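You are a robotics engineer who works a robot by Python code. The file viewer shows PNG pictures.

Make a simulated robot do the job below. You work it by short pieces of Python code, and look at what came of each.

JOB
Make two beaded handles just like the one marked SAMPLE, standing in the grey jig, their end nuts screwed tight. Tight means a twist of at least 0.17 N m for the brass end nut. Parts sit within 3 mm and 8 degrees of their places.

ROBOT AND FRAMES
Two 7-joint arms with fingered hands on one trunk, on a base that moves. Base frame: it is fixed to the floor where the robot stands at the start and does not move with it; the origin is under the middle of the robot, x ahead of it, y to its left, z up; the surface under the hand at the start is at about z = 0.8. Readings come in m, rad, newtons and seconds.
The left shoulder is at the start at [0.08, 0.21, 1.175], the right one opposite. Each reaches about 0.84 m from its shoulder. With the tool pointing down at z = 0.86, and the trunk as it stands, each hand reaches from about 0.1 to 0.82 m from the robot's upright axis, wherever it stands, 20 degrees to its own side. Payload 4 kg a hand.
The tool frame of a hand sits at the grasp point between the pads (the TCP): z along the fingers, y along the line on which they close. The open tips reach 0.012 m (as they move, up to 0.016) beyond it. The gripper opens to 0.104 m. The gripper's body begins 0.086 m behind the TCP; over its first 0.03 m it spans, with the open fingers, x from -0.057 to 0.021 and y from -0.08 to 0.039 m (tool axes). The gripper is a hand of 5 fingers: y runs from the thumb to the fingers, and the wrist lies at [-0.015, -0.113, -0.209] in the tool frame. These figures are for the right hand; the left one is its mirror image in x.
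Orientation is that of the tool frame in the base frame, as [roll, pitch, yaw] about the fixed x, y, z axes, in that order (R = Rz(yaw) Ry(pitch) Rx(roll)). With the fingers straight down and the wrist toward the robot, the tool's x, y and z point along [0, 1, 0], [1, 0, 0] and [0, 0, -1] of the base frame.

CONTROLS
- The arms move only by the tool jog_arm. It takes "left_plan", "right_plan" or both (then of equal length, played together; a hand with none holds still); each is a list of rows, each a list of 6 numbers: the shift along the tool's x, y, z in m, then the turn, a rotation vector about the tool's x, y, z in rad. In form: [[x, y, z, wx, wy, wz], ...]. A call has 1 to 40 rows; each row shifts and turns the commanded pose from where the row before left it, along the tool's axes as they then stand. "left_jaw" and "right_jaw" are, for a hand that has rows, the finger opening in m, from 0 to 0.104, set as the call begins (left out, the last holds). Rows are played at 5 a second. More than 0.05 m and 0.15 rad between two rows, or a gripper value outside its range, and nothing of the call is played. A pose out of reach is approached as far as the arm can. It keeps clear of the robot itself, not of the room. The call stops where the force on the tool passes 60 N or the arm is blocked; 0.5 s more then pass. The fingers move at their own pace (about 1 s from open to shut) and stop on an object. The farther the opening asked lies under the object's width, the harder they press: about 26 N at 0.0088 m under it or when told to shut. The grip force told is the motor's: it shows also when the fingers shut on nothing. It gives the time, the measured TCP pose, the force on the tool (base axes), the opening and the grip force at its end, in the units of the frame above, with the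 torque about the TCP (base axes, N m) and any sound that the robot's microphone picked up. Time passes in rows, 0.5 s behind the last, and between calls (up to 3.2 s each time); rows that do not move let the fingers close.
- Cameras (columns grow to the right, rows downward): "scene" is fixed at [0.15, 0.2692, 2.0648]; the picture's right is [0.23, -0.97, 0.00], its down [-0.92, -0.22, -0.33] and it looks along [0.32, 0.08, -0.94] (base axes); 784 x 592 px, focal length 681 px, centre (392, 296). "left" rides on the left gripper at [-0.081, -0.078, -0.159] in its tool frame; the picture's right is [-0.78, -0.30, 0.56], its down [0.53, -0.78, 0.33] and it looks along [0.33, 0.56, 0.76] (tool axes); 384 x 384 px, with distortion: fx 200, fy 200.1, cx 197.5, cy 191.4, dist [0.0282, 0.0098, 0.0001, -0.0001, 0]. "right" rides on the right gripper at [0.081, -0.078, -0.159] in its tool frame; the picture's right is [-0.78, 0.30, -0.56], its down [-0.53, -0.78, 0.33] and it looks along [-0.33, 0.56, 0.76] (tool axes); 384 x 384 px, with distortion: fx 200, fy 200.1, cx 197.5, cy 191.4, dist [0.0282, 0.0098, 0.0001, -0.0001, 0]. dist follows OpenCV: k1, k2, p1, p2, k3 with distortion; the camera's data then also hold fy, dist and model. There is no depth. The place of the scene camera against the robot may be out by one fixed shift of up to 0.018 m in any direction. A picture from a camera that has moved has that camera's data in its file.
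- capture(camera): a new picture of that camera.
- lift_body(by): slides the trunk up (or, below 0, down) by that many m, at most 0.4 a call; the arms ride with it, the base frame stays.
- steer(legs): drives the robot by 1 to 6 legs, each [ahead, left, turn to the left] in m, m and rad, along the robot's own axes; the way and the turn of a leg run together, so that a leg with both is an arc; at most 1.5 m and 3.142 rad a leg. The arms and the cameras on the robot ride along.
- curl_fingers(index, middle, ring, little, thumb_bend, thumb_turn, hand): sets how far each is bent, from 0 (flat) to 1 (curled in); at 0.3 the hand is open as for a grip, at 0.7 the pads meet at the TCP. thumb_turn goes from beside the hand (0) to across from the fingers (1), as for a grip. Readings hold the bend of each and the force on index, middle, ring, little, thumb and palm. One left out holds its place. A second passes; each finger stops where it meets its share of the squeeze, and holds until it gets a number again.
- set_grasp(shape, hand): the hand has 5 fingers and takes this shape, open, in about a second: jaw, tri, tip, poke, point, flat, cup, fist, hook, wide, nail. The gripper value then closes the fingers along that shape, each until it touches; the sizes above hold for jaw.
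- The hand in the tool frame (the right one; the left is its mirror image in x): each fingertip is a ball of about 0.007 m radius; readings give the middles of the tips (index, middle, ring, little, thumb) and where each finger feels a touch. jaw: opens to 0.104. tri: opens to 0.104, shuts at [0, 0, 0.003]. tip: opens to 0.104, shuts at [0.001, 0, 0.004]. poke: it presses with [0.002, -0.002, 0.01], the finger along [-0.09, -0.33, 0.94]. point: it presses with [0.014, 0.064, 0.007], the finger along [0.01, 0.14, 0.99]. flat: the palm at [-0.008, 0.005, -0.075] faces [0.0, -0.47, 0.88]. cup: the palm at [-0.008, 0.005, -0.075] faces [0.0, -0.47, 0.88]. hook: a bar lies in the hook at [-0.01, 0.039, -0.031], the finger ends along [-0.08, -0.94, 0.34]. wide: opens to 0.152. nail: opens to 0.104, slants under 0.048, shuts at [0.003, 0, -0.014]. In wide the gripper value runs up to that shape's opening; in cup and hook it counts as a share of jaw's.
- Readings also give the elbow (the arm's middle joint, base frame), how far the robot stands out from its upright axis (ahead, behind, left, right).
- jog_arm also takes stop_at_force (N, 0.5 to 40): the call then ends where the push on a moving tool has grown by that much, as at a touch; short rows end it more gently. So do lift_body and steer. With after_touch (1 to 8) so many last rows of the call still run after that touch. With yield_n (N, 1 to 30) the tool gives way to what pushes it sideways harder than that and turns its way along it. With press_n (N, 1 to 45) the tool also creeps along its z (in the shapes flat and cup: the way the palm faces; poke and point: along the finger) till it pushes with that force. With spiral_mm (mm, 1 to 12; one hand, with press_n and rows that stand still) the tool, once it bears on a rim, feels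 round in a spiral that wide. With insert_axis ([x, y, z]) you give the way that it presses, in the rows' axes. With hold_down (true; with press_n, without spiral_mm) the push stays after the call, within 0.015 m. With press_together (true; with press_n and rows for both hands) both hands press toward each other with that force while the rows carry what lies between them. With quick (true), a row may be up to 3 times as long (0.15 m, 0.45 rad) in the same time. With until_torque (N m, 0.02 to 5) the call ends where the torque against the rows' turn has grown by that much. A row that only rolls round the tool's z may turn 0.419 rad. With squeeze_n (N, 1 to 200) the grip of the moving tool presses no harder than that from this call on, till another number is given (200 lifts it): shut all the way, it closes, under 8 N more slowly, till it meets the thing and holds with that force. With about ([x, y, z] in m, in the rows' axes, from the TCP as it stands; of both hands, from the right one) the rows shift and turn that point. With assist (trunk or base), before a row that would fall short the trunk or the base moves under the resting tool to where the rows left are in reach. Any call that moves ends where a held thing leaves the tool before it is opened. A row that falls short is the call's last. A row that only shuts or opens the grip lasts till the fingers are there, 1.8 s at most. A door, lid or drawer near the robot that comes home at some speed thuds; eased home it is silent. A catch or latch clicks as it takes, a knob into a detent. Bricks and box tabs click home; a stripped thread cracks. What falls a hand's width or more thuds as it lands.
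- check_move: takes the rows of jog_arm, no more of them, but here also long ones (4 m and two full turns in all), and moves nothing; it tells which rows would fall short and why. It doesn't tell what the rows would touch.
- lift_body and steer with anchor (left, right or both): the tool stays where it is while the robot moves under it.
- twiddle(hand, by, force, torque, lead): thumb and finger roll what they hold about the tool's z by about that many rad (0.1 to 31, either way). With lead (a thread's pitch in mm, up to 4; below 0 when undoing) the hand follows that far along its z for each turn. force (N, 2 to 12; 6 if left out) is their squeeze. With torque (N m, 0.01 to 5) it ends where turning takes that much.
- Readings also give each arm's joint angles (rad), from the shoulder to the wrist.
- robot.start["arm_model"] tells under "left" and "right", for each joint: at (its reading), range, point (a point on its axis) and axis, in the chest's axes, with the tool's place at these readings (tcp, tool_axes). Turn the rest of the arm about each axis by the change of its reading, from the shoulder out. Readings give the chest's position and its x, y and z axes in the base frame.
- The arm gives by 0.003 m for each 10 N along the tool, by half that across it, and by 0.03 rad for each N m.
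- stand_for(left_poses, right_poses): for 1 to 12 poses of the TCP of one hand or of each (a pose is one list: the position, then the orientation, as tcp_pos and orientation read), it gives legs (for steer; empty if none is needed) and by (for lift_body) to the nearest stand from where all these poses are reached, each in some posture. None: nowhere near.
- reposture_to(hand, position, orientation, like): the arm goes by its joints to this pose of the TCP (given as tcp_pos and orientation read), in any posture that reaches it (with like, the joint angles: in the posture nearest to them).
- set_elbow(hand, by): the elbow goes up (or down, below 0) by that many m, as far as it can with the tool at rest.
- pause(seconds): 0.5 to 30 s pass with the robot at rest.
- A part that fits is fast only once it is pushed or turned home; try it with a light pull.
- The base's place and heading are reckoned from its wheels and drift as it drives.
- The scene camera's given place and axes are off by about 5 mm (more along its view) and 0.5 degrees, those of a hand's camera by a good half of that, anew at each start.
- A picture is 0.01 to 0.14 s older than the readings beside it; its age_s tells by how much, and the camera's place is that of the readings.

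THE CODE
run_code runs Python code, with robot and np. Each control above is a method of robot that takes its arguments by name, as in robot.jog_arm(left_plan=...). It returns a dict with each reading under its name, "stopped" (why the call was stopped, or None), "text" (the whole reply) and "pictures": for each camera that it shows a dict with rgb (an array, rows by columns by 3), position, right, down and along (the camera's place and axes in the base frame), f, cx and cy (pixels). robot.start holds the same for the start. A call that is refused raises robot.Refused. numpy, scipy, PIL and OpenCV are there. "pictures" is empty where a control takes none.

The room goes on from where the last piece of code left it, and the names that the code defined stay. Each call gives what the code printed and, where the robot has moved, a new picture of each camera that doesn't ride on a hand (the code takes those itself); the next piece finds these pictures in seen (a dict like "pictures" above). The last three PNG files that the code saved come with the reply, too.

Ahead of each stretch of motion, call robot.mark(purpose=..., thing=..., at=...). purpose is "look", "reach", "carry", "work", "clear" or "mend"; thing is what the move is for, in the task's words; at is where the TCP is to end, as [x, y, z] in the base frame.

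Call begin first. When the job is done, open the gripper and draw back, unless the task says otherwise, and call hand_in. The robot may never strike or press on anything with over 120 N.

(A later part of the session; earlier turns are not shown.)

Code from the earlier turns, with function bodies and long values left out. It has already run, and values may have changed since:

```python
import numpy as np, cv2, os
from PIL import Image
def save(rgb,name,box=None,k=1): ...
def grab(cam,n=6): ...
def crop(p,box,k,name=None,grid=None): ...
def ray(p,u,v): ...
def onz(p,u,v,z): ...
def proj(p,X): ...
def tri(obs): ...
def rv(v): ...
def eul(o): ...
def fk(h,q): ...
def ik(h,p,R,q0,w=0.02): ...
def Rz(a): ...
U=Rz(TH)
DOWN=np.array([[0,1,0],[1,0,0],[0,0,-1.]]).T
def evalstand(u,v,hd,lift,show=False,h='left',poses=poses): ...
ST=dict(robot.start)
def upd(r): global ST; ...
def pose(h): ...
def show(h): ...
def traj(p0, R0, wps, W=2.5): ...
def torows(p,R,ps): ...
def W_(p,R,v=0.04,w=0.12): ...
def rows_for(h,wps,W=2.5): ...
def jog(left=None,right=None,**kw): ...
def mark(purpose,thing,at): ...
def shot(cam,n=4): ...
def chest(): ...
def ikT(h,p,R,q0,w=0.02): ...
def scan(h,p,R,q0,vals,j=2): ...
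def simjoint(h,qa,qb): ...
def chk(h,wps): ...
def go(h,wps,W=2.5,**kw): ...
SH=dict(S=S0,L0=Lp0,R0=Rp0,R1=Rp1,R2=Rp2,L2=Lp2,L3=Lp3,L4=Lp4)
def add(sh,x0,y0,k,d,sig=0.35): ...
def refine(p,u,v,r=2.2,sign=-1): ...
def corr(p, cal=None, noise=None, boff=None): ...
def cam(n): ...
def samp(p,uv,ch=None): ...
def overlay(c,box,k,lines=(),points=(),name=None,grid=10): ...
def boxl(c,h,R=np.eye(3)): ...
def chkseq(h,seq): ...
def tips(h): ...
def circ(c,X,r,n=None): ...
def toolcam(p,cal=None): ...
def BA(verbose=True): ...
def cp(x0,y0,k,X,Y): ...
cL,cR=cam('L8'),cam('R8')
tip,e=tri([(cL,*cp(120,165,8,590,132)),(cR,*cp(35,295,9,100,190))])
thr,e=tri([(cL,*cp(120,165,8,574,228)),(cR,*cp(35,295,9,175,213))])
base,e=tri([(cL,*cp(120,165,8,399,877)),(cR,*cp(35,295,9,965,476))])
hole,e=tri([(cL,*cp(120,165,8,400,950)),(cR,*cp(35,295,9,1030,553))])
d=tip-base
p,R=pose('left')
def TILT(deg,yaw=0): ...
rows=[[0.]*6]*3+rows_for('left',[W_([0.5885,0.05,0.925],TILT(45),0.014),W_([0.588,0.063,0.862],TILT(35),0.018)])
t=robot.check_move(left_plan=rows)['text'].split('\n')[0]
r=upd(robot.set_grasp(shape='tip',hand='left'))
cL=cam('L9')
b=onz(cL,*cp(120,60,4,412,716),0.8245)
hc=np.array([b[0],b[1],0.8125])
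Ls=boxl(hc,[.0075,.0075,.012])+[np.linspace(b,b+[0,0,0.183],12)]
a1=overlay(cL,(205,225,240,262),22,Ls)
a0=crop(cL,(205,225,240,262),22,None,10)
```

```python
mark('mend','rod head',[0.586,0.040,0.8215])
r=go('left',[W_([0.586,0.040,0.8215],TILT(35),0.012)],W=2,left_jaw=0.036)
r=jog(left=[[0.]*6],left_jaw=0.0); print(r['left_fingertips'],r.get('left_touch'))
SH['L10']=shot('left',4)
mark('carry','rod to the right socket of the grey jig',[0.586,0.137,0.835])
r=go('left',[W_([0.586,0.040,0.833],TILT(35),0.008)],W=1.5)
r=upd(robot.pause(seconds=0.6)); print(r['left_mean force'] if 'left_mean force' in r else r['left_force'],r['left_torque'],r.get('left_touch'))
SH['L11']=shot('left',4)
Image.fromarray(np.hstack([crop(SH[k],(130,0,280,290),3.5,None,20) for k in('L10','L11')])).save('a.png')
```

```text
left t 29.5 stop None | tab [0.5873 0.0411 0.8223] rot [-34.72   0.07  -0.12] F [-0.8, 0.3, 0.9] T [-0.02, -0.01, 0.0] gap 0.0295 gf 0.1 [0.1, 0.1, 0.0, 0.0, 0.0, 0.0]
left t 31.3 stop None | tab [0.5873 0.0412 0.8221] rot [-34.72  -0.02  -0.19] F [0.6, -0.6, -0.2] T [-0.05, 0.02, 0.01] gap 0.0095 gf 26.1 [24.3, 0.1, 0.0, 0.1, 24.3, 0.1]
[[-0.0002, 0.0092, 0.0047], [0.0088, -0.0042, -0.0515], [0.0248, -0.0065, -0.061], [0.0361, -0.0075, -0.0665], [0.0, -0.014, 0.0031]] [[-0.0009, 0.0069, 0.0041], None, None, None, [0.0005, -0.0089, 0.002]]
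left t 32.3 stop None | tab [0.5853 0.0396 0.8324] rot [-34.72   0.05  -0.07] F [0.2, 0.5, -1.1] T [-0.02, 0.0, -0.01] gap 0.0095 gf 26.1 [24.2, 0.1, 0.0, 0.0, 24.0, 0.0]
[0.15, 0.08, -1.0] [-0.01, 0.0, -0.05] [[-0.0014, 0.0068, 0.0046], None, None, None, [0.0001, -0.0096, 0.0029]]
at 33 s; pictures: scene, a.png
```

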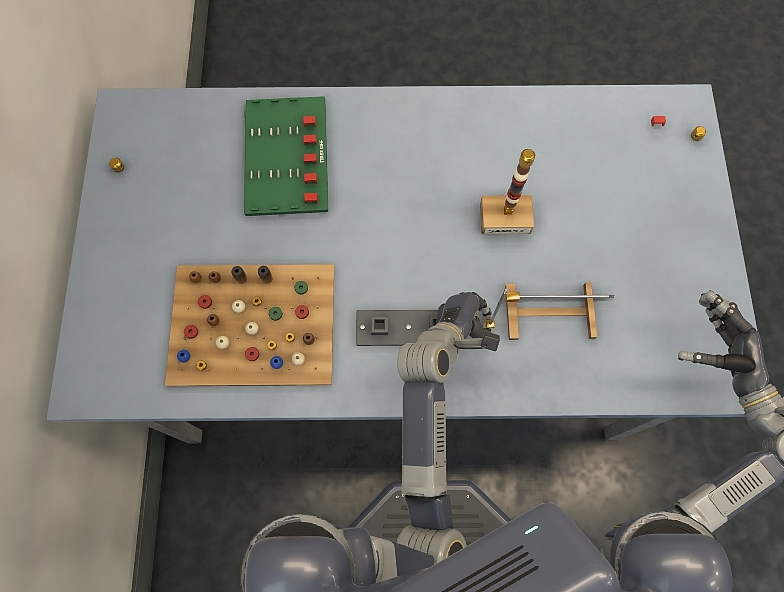

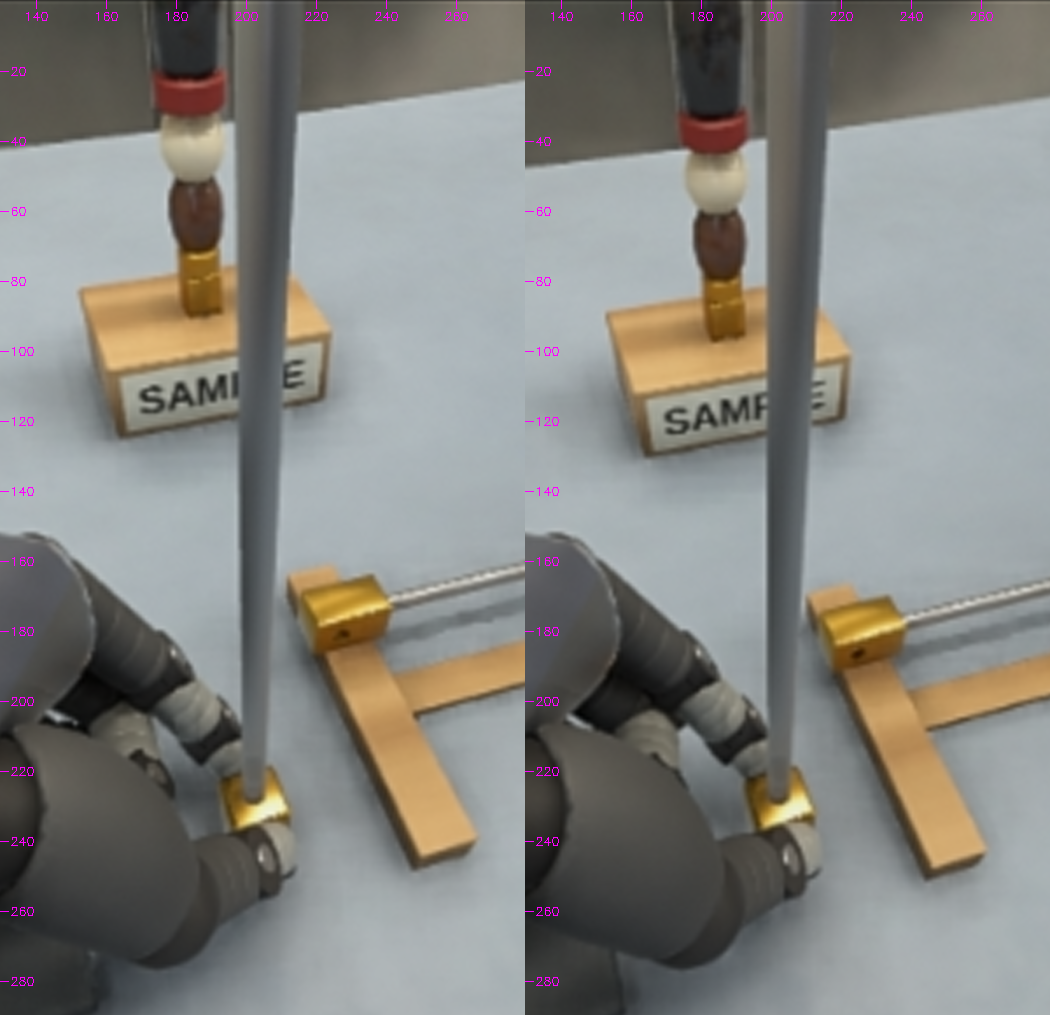

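```python
r=go('left',[W_([0.586,0.045,0.858],TILT(35),0.012),W_([0.587,0.138,0.860],TILT(35),0.02),W_([0.587,0.138,0.852],TILT(35),0.008)])
SH['L12']=shot('left',4); SH['R12']=shot('right',4); SH['S12']=shot('scene',4)
print(r.get('left_touch'))
SOCK=dict(R=np.array([0.5859,0.1352,0.8262]),L=np.array([0.5865,0.2452,0.8262]))
def sockl(k): return boxl(SOCK[k]-[0,0,0.01],[.0155,.0155,.01])+boxl(SOCK[k],[.0095,.0095,0])
def tool2tab(h,x):
    p,R=pose(h); return U.T@(p+R@np.array(x,float))
def tab2tool(h,X):
    p,R=pose(h); return R.T@(U@np.array(X,float)-p)
p10,R10=SH['L10']['tcp']; hx=R10.T@(U@np.array([0.586,0.0383,0.812])-p10); print(hx)
hc=tool2tab('left',hx); print(hc)
Ls=sockl('R')+boxl(hc,[.008,.008,.012])+[np.linspace(hc,hc+[0,0,0.195],12)]
a1=overlay(cam('L12'),(165,200,245,290),9,Ls); a0=crop(cam('L12'),(165,200,245,290),9,None,10)
Image.fromarray(np.hstack([a0,a1])).save('a.png')
a1=overlay(cam('R12'),(20,320,160,384),9,Ls); a0=crop(cam('R12'),(20,320,160,384),9,None,10)
Image.fromarray(np.vstack([a0,a1])).save('b.png')
overlay(cam('S12'),(415,275,475,345),12,Ls,name='c.png');
```

```text
left t 35.4 stop None | tab [0.5874 0.1382 0.8509] rot [-35.18  -0.12   0.29] F [-0.1, 0.2, -1.3] T [0.01, 0.01, 0.0] gap 0.0095 gf 26.1 [24.5, 0.0, 0.1, 0.1, 24.4, 0.1]
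[[-0.0014, 0.0071, 0.0037], None, None, None, [0.0005, -0.0096, 0.0021]]
[ 0.0033 -0.0013  0.01  ]
[0.5862 0.1352 0.8408]
at 35 s; pictures: scene, a.png, b.png, c.png
```

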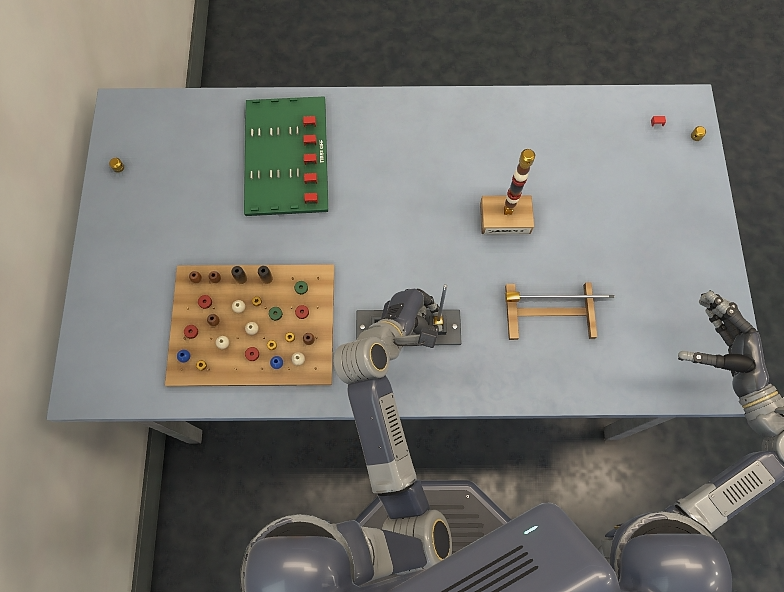

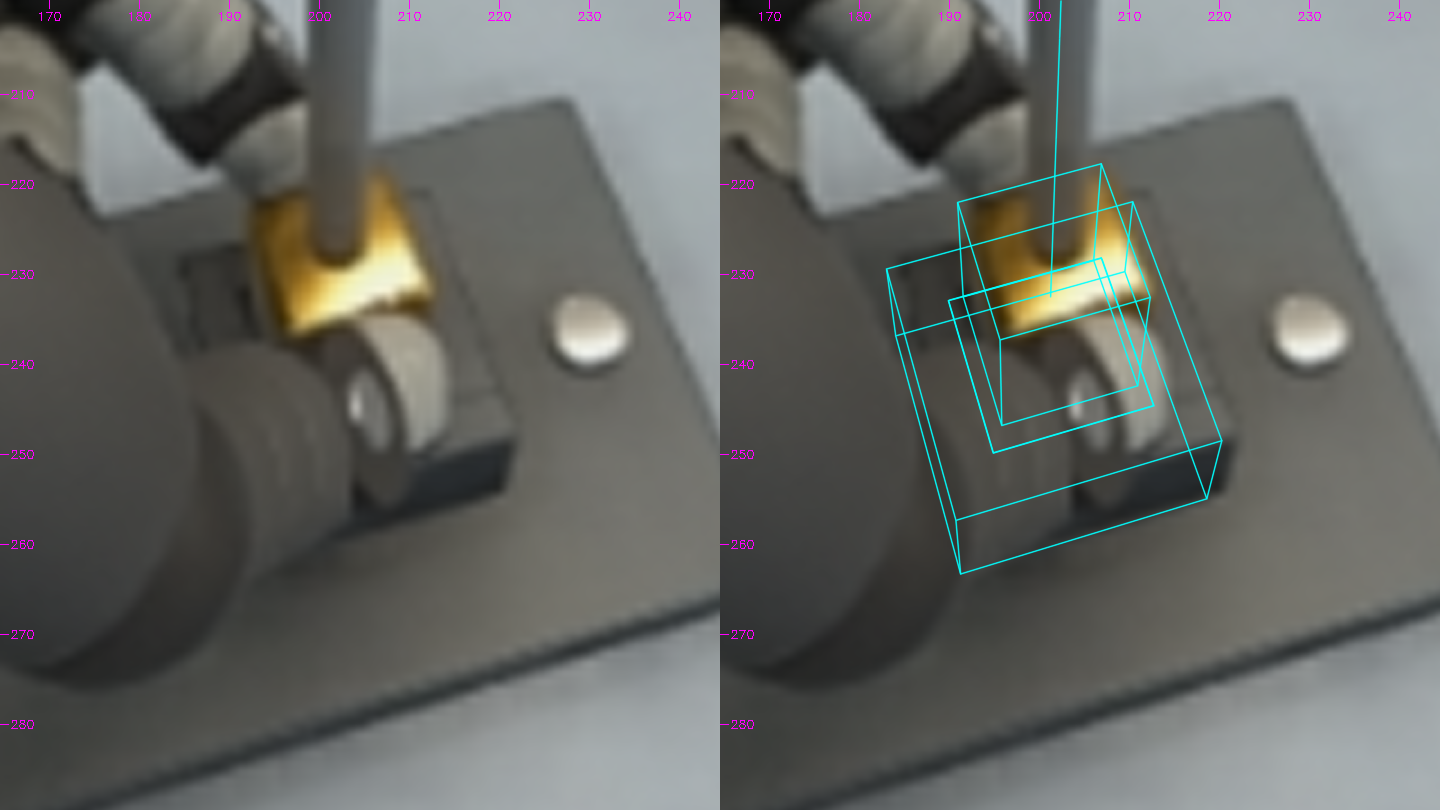

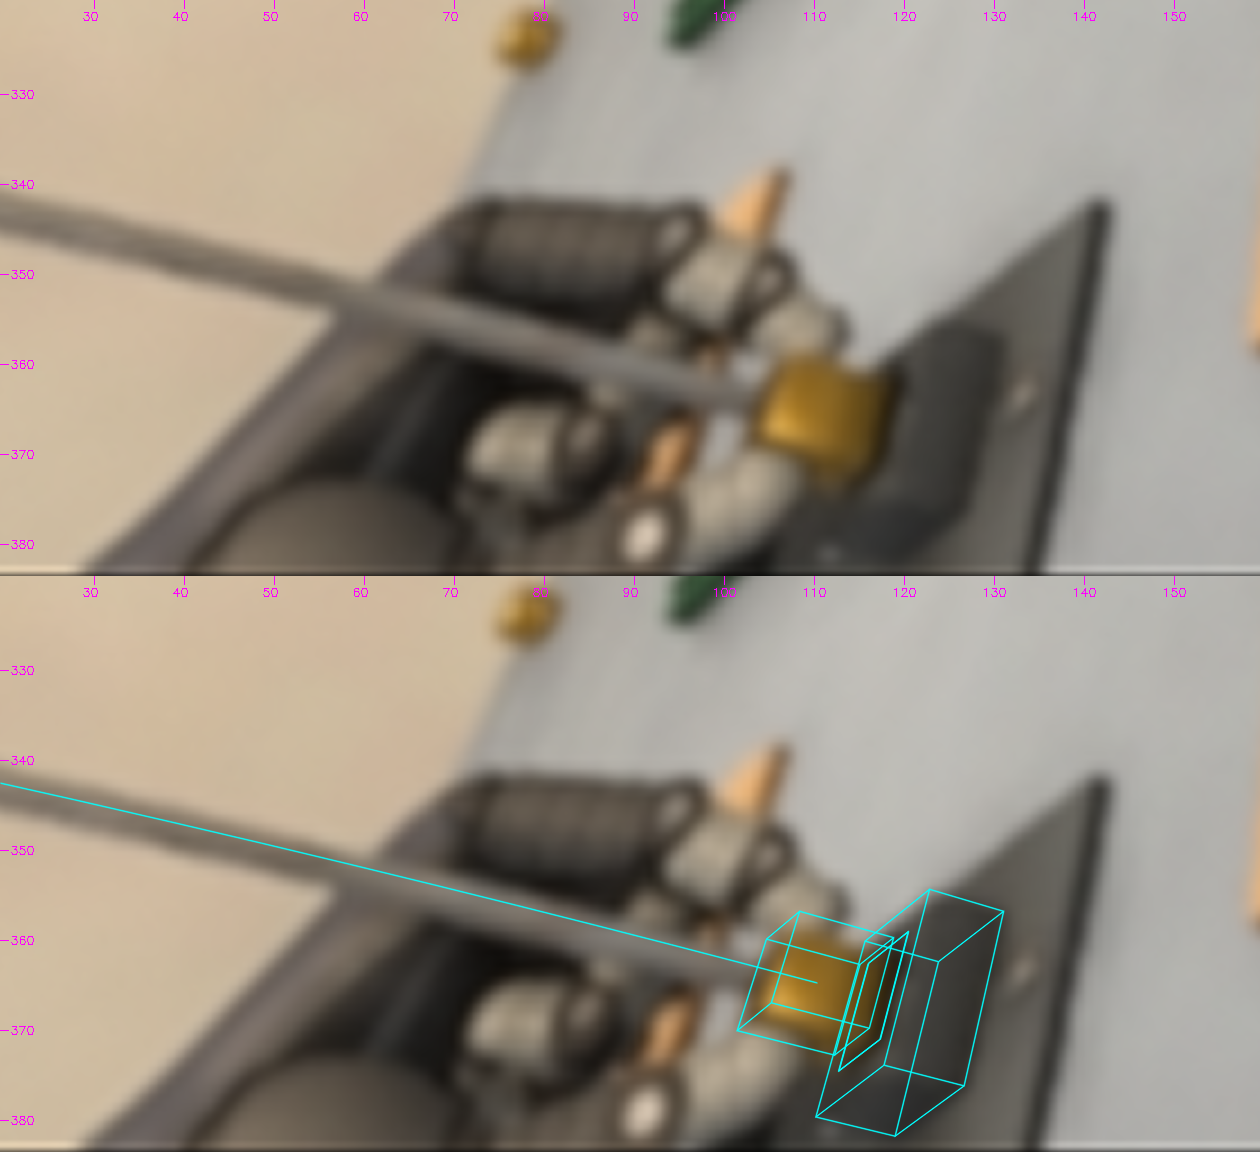

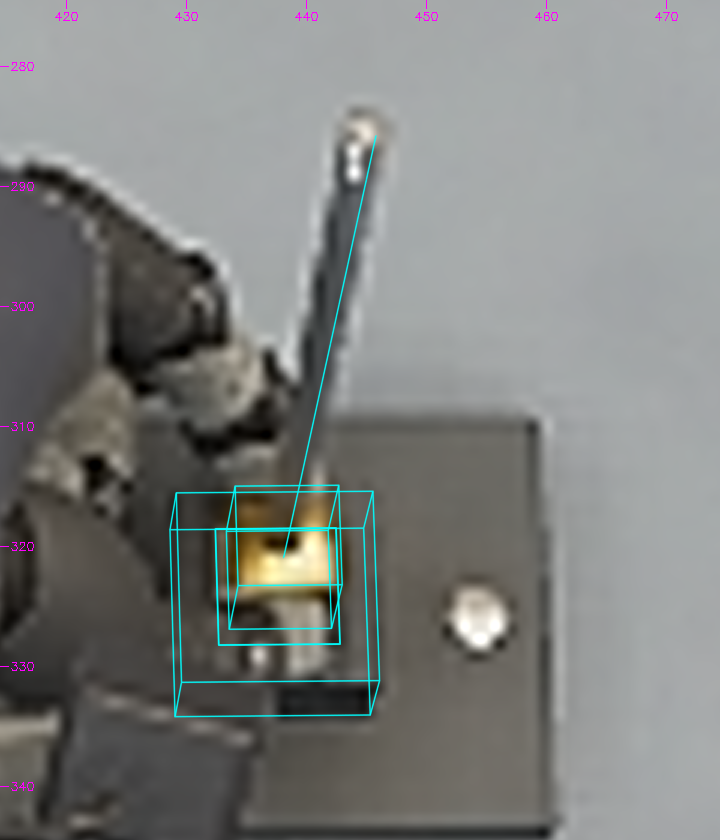

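```python
r=go('left',[W_([0.5879,0.1378,0.848],TILT(35),0.004),W_([0.5879,0.1378,0.838],TILT(35),0.004)],W=1,stop_at_force=4)
print(r.get('left_touch'))
SH['L13']=shot('left',4); SH['R13']=shot('right',4)
crop(SH['L13'],(165,190,245,280),7,'a.png',10); crop(SH['R13'],(20,320,160,384),7,'b.png',10);
```

```text
left t 36.9 stop stopped in row 5 (left hand): the force on the tool changed by as much as was asked; the commanded pose now lies on the row's line, as far along as the tool got | tab [0.5874 0.1376 0.8447] rot [-35.18   0.53  -0.02] F [0.7, 0.6, -1.3] T [-0.02, 0.01, -0.01] gap 0.009 gf 26.0 [25.5, 0.0, 0.0, 0.0, 24.7, 0.1]
[[-0.0007, 0.0071, 0.0041], None, None, None, [-0.0017, -0.0093, 0.0017]]
at 37 s; pictures: scene, a.png, b.png
```

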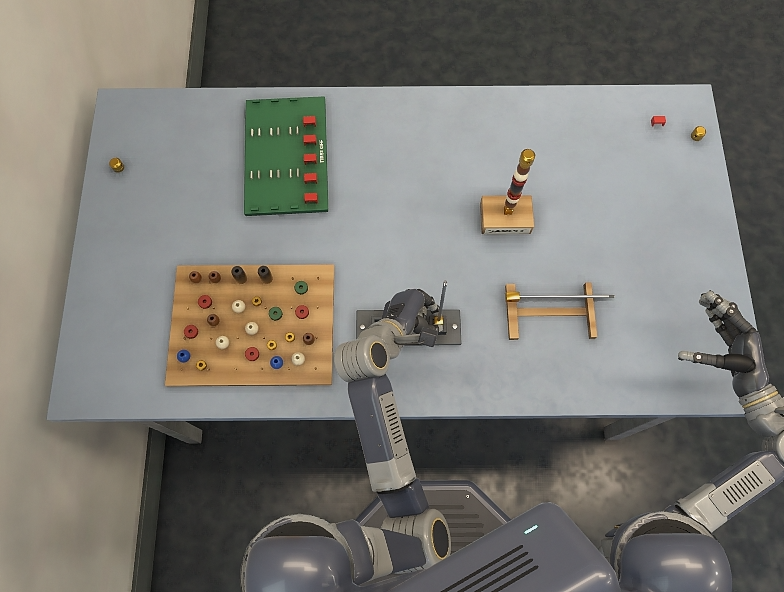

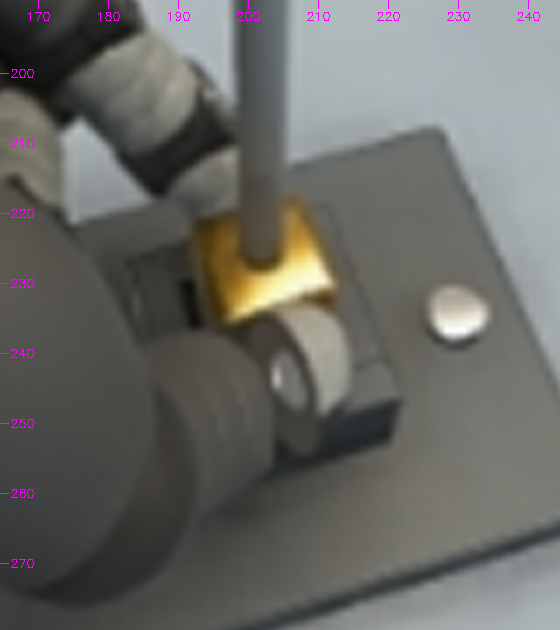

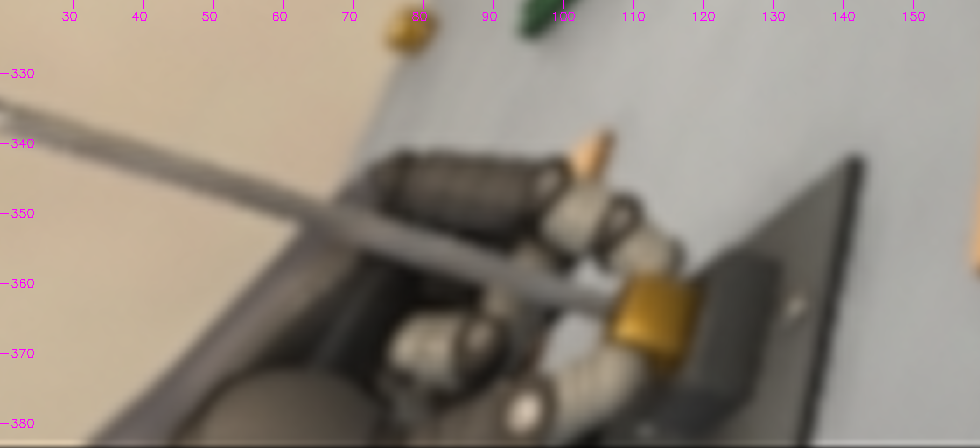

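```python
SH['S13']=shot('scene',6); SH['L13']=shot('left',10)
def enh(p,g=0.7,lo=0,hi=170):
    q=dict(p); q['rgb']=255*np.clip((p['rgb']-lo)/(hi-lo),0,1)**g; return q
crop(enh(SH['L13'],1.0,10,150),(175,205,240,265),16,'a.png',5)
crop(enh(SH['L12'],1.0,10,150),(175,205,240,265),16,'b.png',5)
Image.fromarray(np.hstack([crop(SH[k],(420,275,465,345),14,None,5) for k in('S12','S13')])).save('c.png')
```

```text
at 37 s; pictures: a.png, b.png, c.png
```

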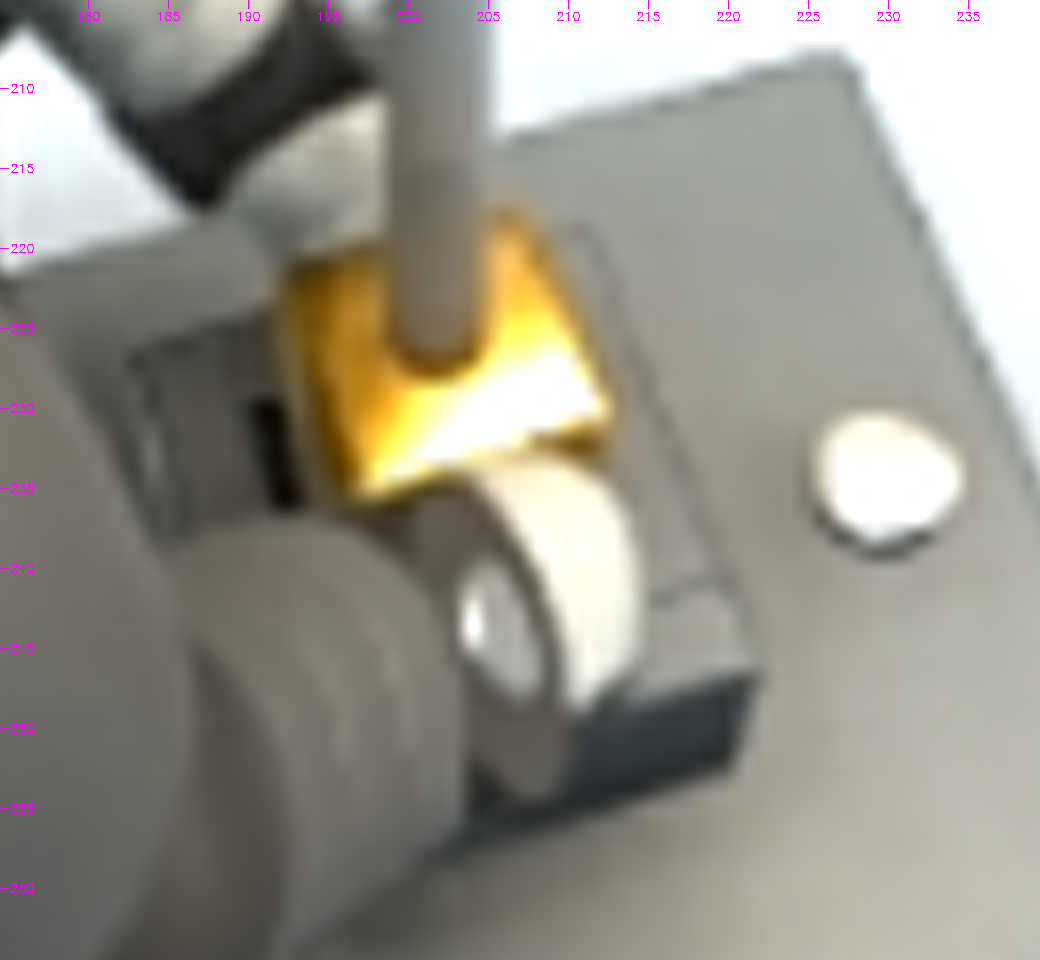

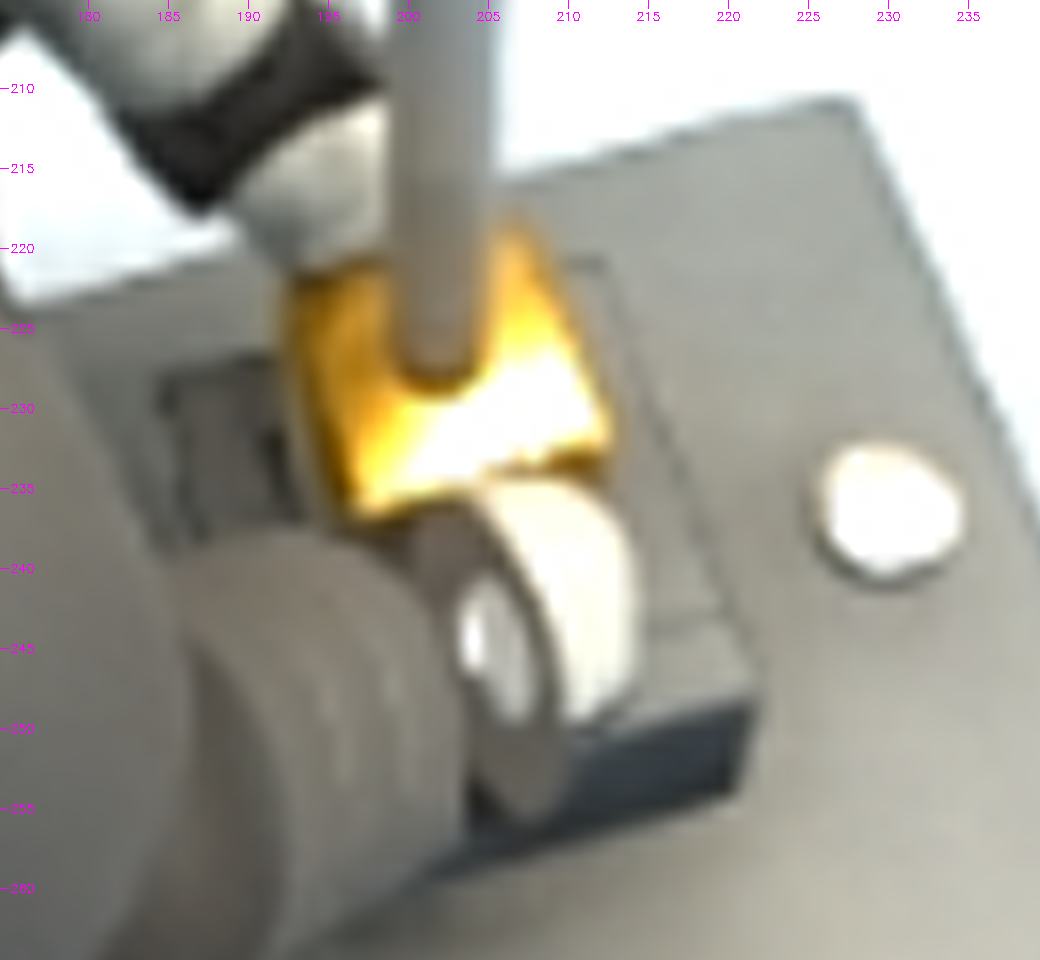

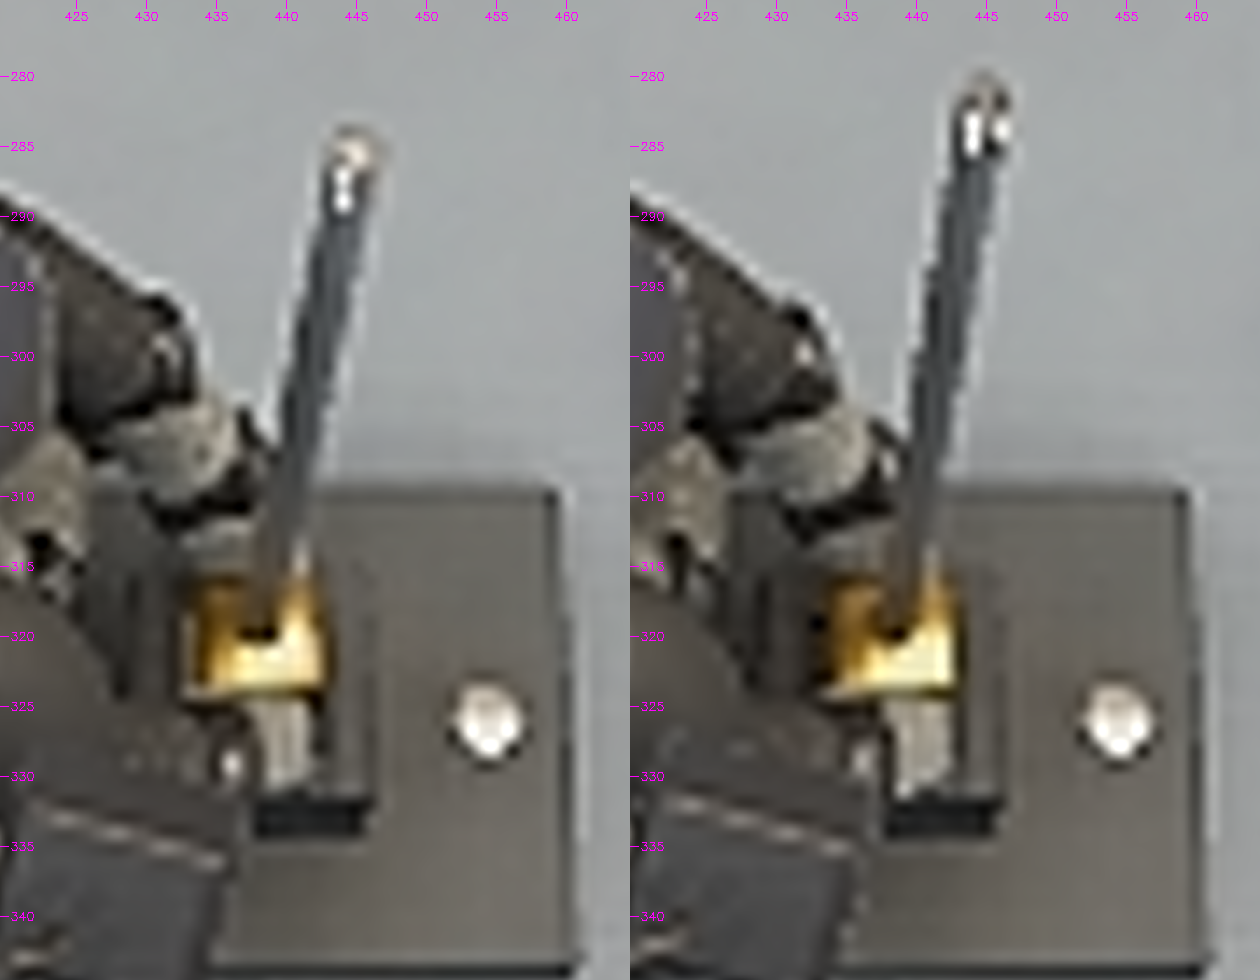

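```python
for k,sk,hd,tp in (('12',dict(FL=(158,378),FR=(605,258),NR=(760,698)),dict(FL=(285,282),FR=(520,222),NR=(612,445),NL=(357,522)),(353,150)),('13',dict(FL=(127,358),FR=(592,226),NR=(762,672),iFL=(250,400)),dict(FL=(283,268),FR=(515,205),NR=(612,413),NL=(358,500)),(355,95))):
    c=cam('L'+k); zt=SH['L'+k]['tcp'][0][2]+0.002
    S_={n:onz(c,*cp(175,205,16,*xy),0.8262) for n,xy in sk.items()}; H_={n:onz(c,*cp(175,205,16,*xy),zt) for n,xy in hd.items()}
    print(k,S_,'centre',(S_['FL']+S_['NR'])/2); hc=np.mean(list(H_.values()),0); print(H_,'centre',hc)
    t=onz(cam('S'+k),*cp(420,275,14,*tp),zt+0.183); hs=onz(cam('S'+k),*cp(420,275,14,262,630),zt); print('tip',t,'top by scene',hs,'lean deg',np.degrees((t-hs)[:2]/0.183),'bottom',hc-(t-hs)*0.024/0.183)
```

```text
12 {'FL': array([0.6024, 0.1489, 0.8262]), 'FR': array([0.6022, 0.1171, 0.8262]), 'NR': array([0.5702, 0.1179, 0.8262])} centre [0.5863 0.1334 0.8262]
{'FL': array([0.5936, 0.1419, 0.8529]), 'FR': array([0.5934, 0.1273, 0.8529]), 'NR': array([0.5782, 0.1267, 0.8529]), 'NL': array([0.578 , 0.1421, 0.8529])} centre [0.5858 0.1345 0.8529]
tip [0.5871 0.1369 1.0359] top by scene [0.5854 0.1357 0.8529] lean deg [0.5486 0.3545] bottom [0.5856 0.1343 0.8289]
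13 {'FL': array([0.6022, 0.151 , 0.8262]), 'FR': array([0.6023, 0.1185, 0.8262]), 'NR': array([0.5701, 0.1188, 0.8262]), 'iFL': array([0.5969, 0.1441, 0.8262])} centre [0.5862 0.1349 0.8262]
{'FL': array([0.5954, 0.1418, 0.8467]), 'FR': array([0.5953, 0.1272, 0.8467]), 'NR': array([0.5808, 0.1261, 0.8467]), 'NL': array([0.5801, 0.1418, 0.8467])} centre [0.5879 0.1342 0.8467]
tip [0.596  0.1359 1.0297] top by scene [0.5872 0.1353 0.8467] lean deg [2.7544 0.1893] bottom [0.5867 0.1341 0.8227]
at 37 s; pictures: none, as the robot has not moved
```

```python
r=go('left',[W_([0.5874,0.138,0.837],TILT(35),0.003)],W=1,stop_at_force=5)
print(r.get('left_touch'))
SH['L14']=shot('left',6); SH['R14']=shot('right',4); SH['S14']=shot('scene',4)
crop(enh(SH['L14'],1.0,10,170),(165,195,245,270),9,'a.png',10); crop(SH['R14'],(10,320,160,384),7,'b.png',10);
```

```text
left t 38.0 stop None | tab [0.5867 0.1378 0.8394] rot [-35.24  -0.18   0.01] F [2.3, 0.6, 4.5] T [-0.01, -0.03, 0.02] gap 0.009 gf 25.9 [28.7, 0.1, 0.1, 0.0, 26.6, 0.0]
[[-0.0007, 0.0085, 0.0046], None, None, None, [-0.0003, -0.0093, 0.003]]
at 38 s; pictures: scene, a.png, b.png
```

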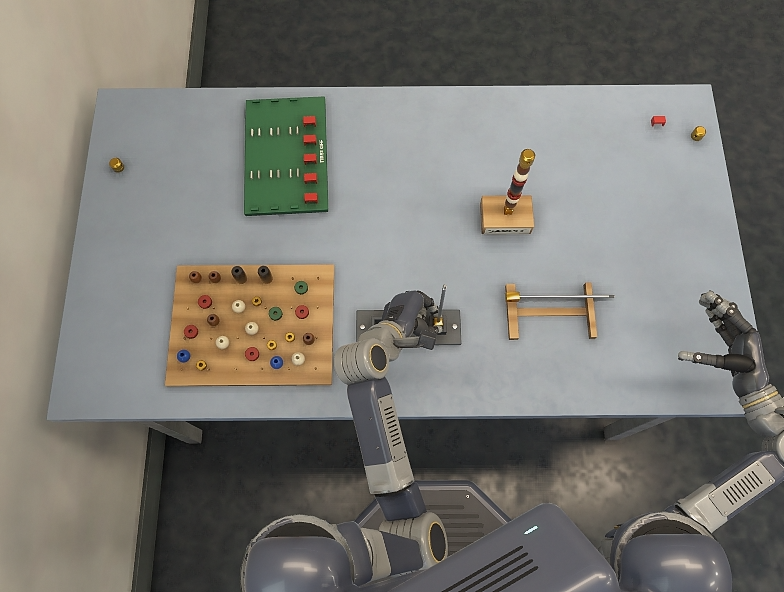

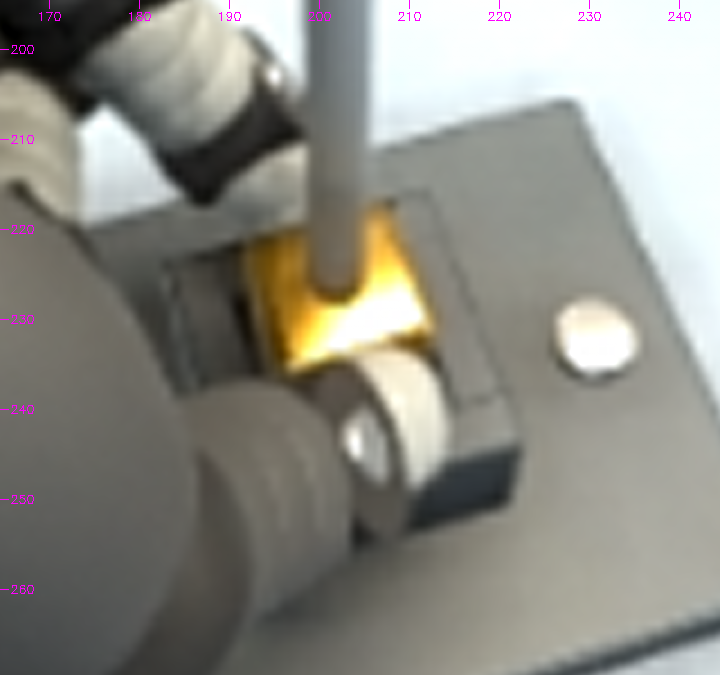

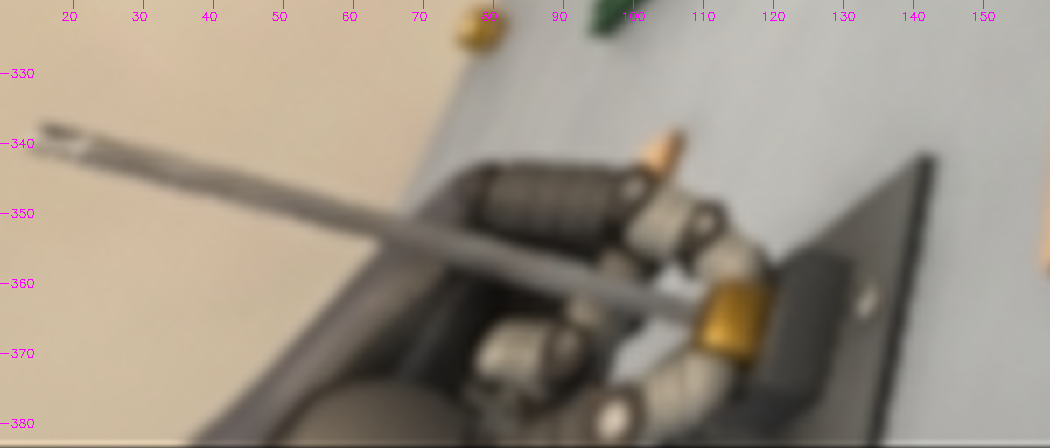

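```python
mark('work','rod into the right socket',[0.588,0.138,0.835])
r=go('left',[W_([0.5875,0.138,0.834],TILT(35),0.002)],W=1,stop_at_force=8)
print(r.get('left_touch'),r['left_fingertips'])
SH['L15']=shot('left',6); SH['R15']=shot('right',4)
crop(enh(SH['L15'],1.0,10,170),(165,195,245,270),9,'a.png',10); crop(SH['R15'],(10,320,160,384),7,'b.png',10);
```

```text
left t 39.4 stop stopped in row 4 (left hand): the force on the tool changed by as much as was asked; the commanded pose now lies on the row's line, as far along as the tool got | tab [0.5869 0.138  0.8394] rot [-34.95  -0.43  -0.17] F [0.8, -0.2, 3.0] T [-0.03, -0.03, 0.01] gap 0.009 gf 25.9 [27.0, 0.0, 0.0, 0.0, 26.1, 0.1]
[[-0.0007, 0.0079, 0.0034], None, None, None, [-0.0006, -0.0086, 0.0023]] [[-0.0017, 0.0112, 0.0039], [0.0079, -0.0022, -0.059], [0.0249, -0.0046, -0.066], [0.0369, -0.0066, -0.0694], [-0.001, -0.0127, 0.0017]]
at 39 s; pictures: scene, a.png, b.png
```

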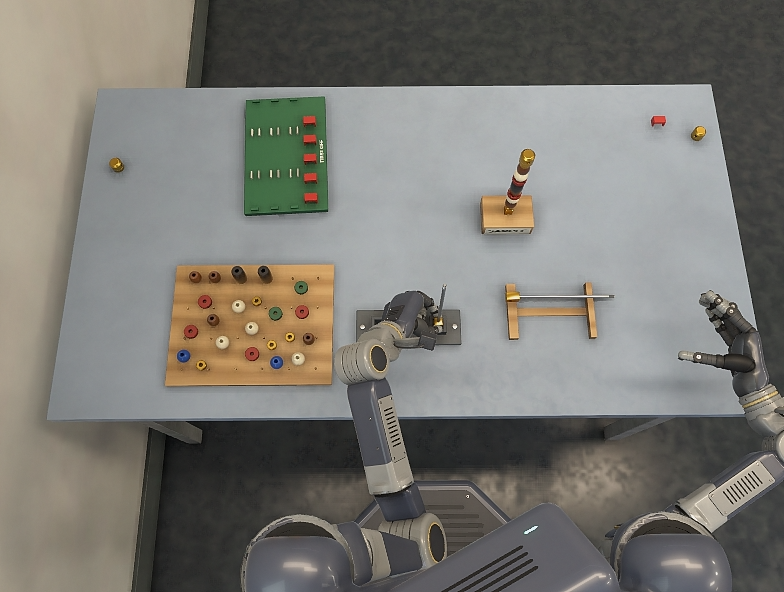

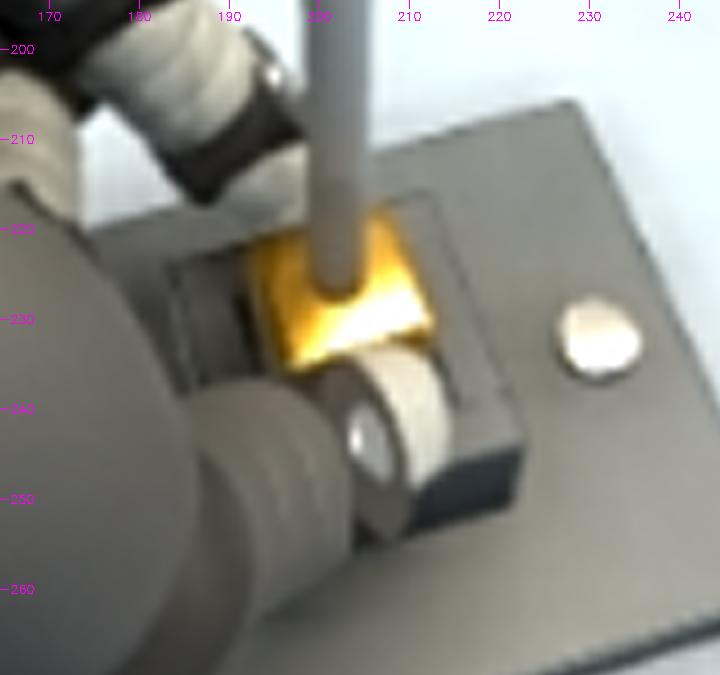

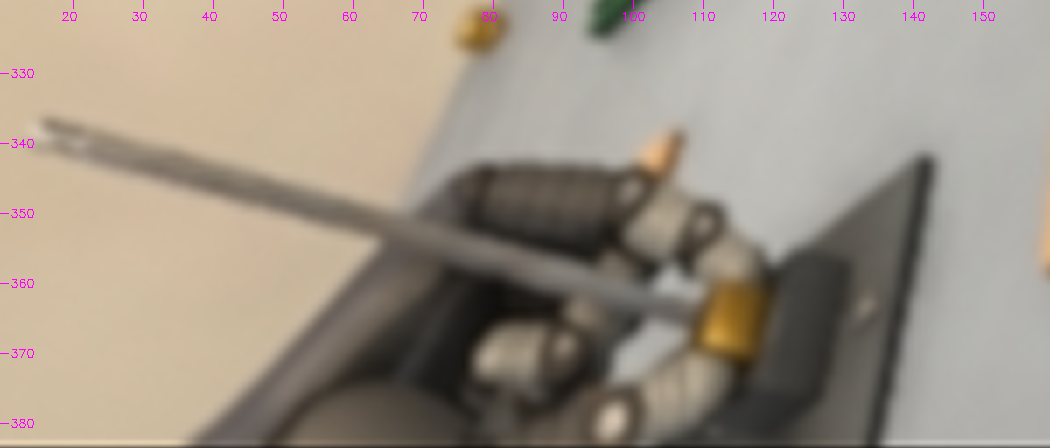

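```python
mark('clear','rod in the right socket',[0.587,0.16,0.87])
rows=[[0.,0,-0.0007,0,0,0],[0.]*6,[0.]*6]+rows_for('left',[W_([0.587,0.159,0.869],TILT(35),0.012)],2)
r=jog(left=rows,left_jaw=0.036); print(r['text'].split('\n')[-3:])
SH['L16']=shot('left',6); SH['R16']=shot('right',4); SH['S16']=shot('scene',6)
crop(SH['L16'],(150,0,330,300),3.5,'a.png',10); crop(SH['R16'],(10,320,160,384),7,'b.png',10); crop(SH['S16'],(420,275,465,345),12,'c.png',5);
```

```text
left t 42.4 stop None | tab [0.5874 0.159  0.8691] rot [-34.95   0.09  -0.03] F [0.1, 0.2, 0.0] T [-0.03, 0.0, 0.02] gap 0.0359 gf 0.1 [0.1, 0.0, 0.0, 0.0, 0.1, 0.1]
['stands out: [0.544, 0.27, 0.296, 0.587]', 'chest position: [0.0623, 0.141, 1.1749]', 'chest axes: [[0.9732, 0.23, -0.0018], [-0.23, 0.9732, 0.0011], [0.002, -0.0007, 1.0]]']
at 42 s; pictures: scene, a.png, b.png, c.png
```

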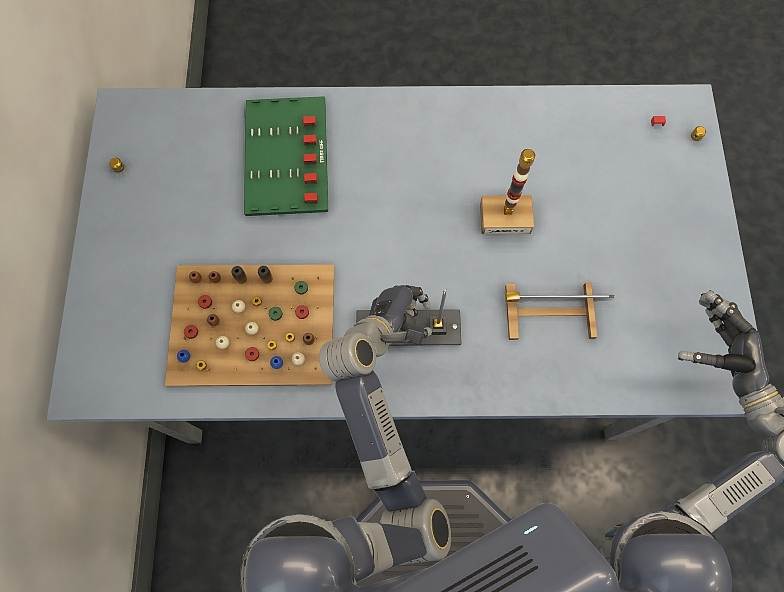

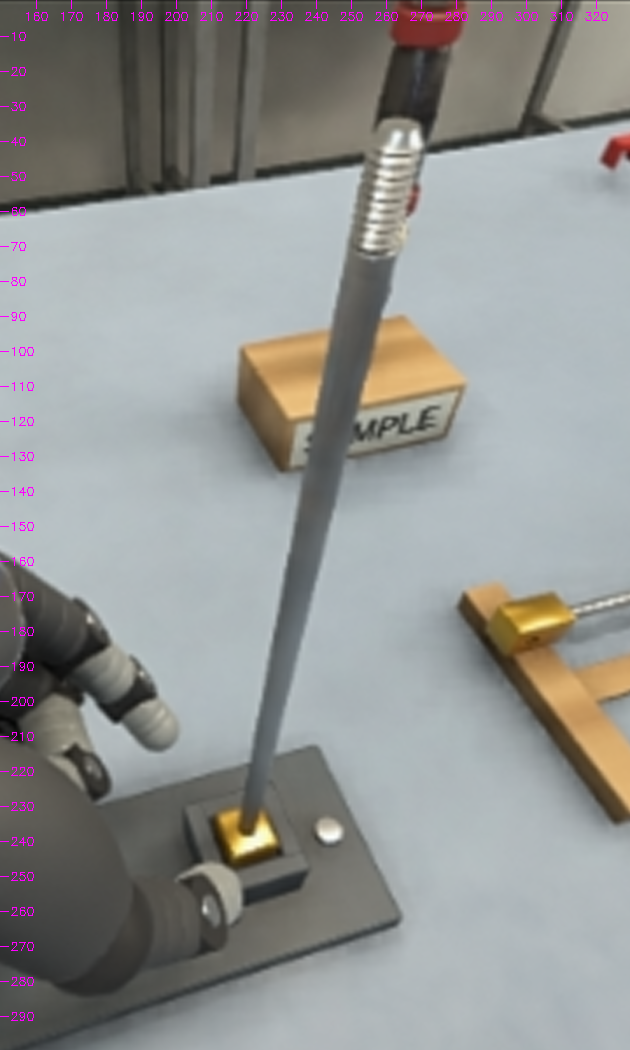

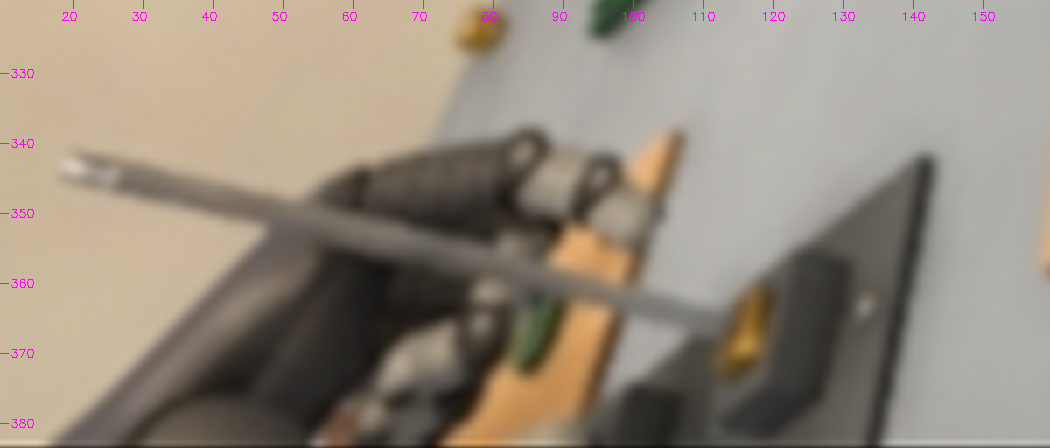

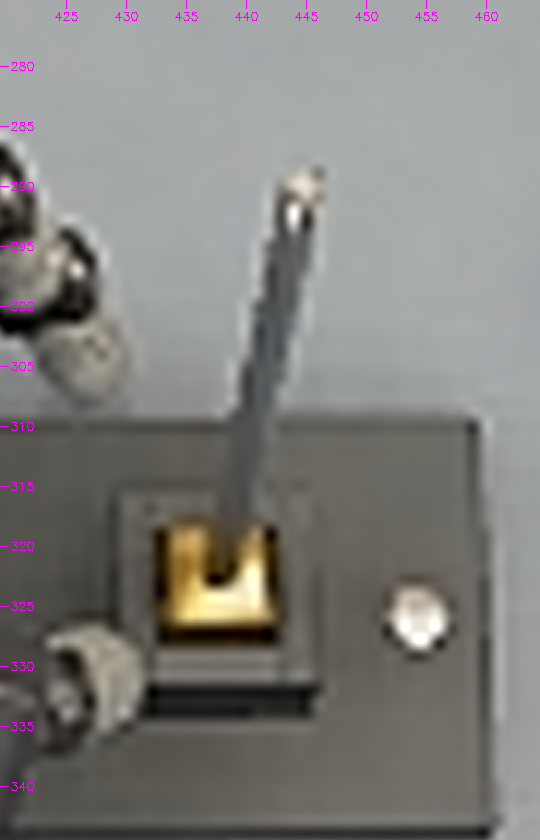

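```python
tipR,e=tri([(cam('L16'),*cp(150,0,3.5,402,127)),(cam('R16'),*cp(10,320,7,60,166)),(cam('S16'),*cp(420,275,12,303,184))]); print('tipR',tipR,e)
mark('reach','head of the far rod',[0.641,-0.0185,0.825])
wp=[W_([0.505,0.165,0.89],TILT(30),0.03),W_([0.505,0.04,0.89],TILT(0),0.035),W_([0.60,-0.025,0.885],TILT(-25),0.035),W_([0.641,-0.03,0.85],TILT(-30),0.02)]
print(chk('left',wp+[W_([0.641,-0.0185,0.825],TILT(-30),0.02)]))
r=go('left',wp); print(ST['left_joint angles'])
SH['L17']=shot('left',6)
Ls=boxl(np.array([0.6405,-0.010,0.8195]),[.008,.012,.008])+[np.linspace([0.6405,-0.022,0.8195],[0.6402,-0.206,0.8195],10)]
overlay(cam('L17'),(60,60,384,384),3,Ls,name='a.png',grid=20);
```

```text
tipR [0.5856 0.1355 1.0154] [0.00014794844862332736, 0.0008465428050755737, 0.000837754437365639]
18 every row is in reach
left t 46.2 stop None | tab [ 0.6427 -0.0292  0.8488] rot [30.37  0.37  0.1 ] F [0.7, -0.4, 0.1] T [-0.03, 0.03, 0.01] gap 0.0359 gf 0.0 [0.1, 0.1, 0.1, 0.0, 0.1, 0.0]
[-0.97, 1.244, 0.611, 0.229, -1.396, -1.381, 0.805]
at 46 s; pictures: scene, a.png
```

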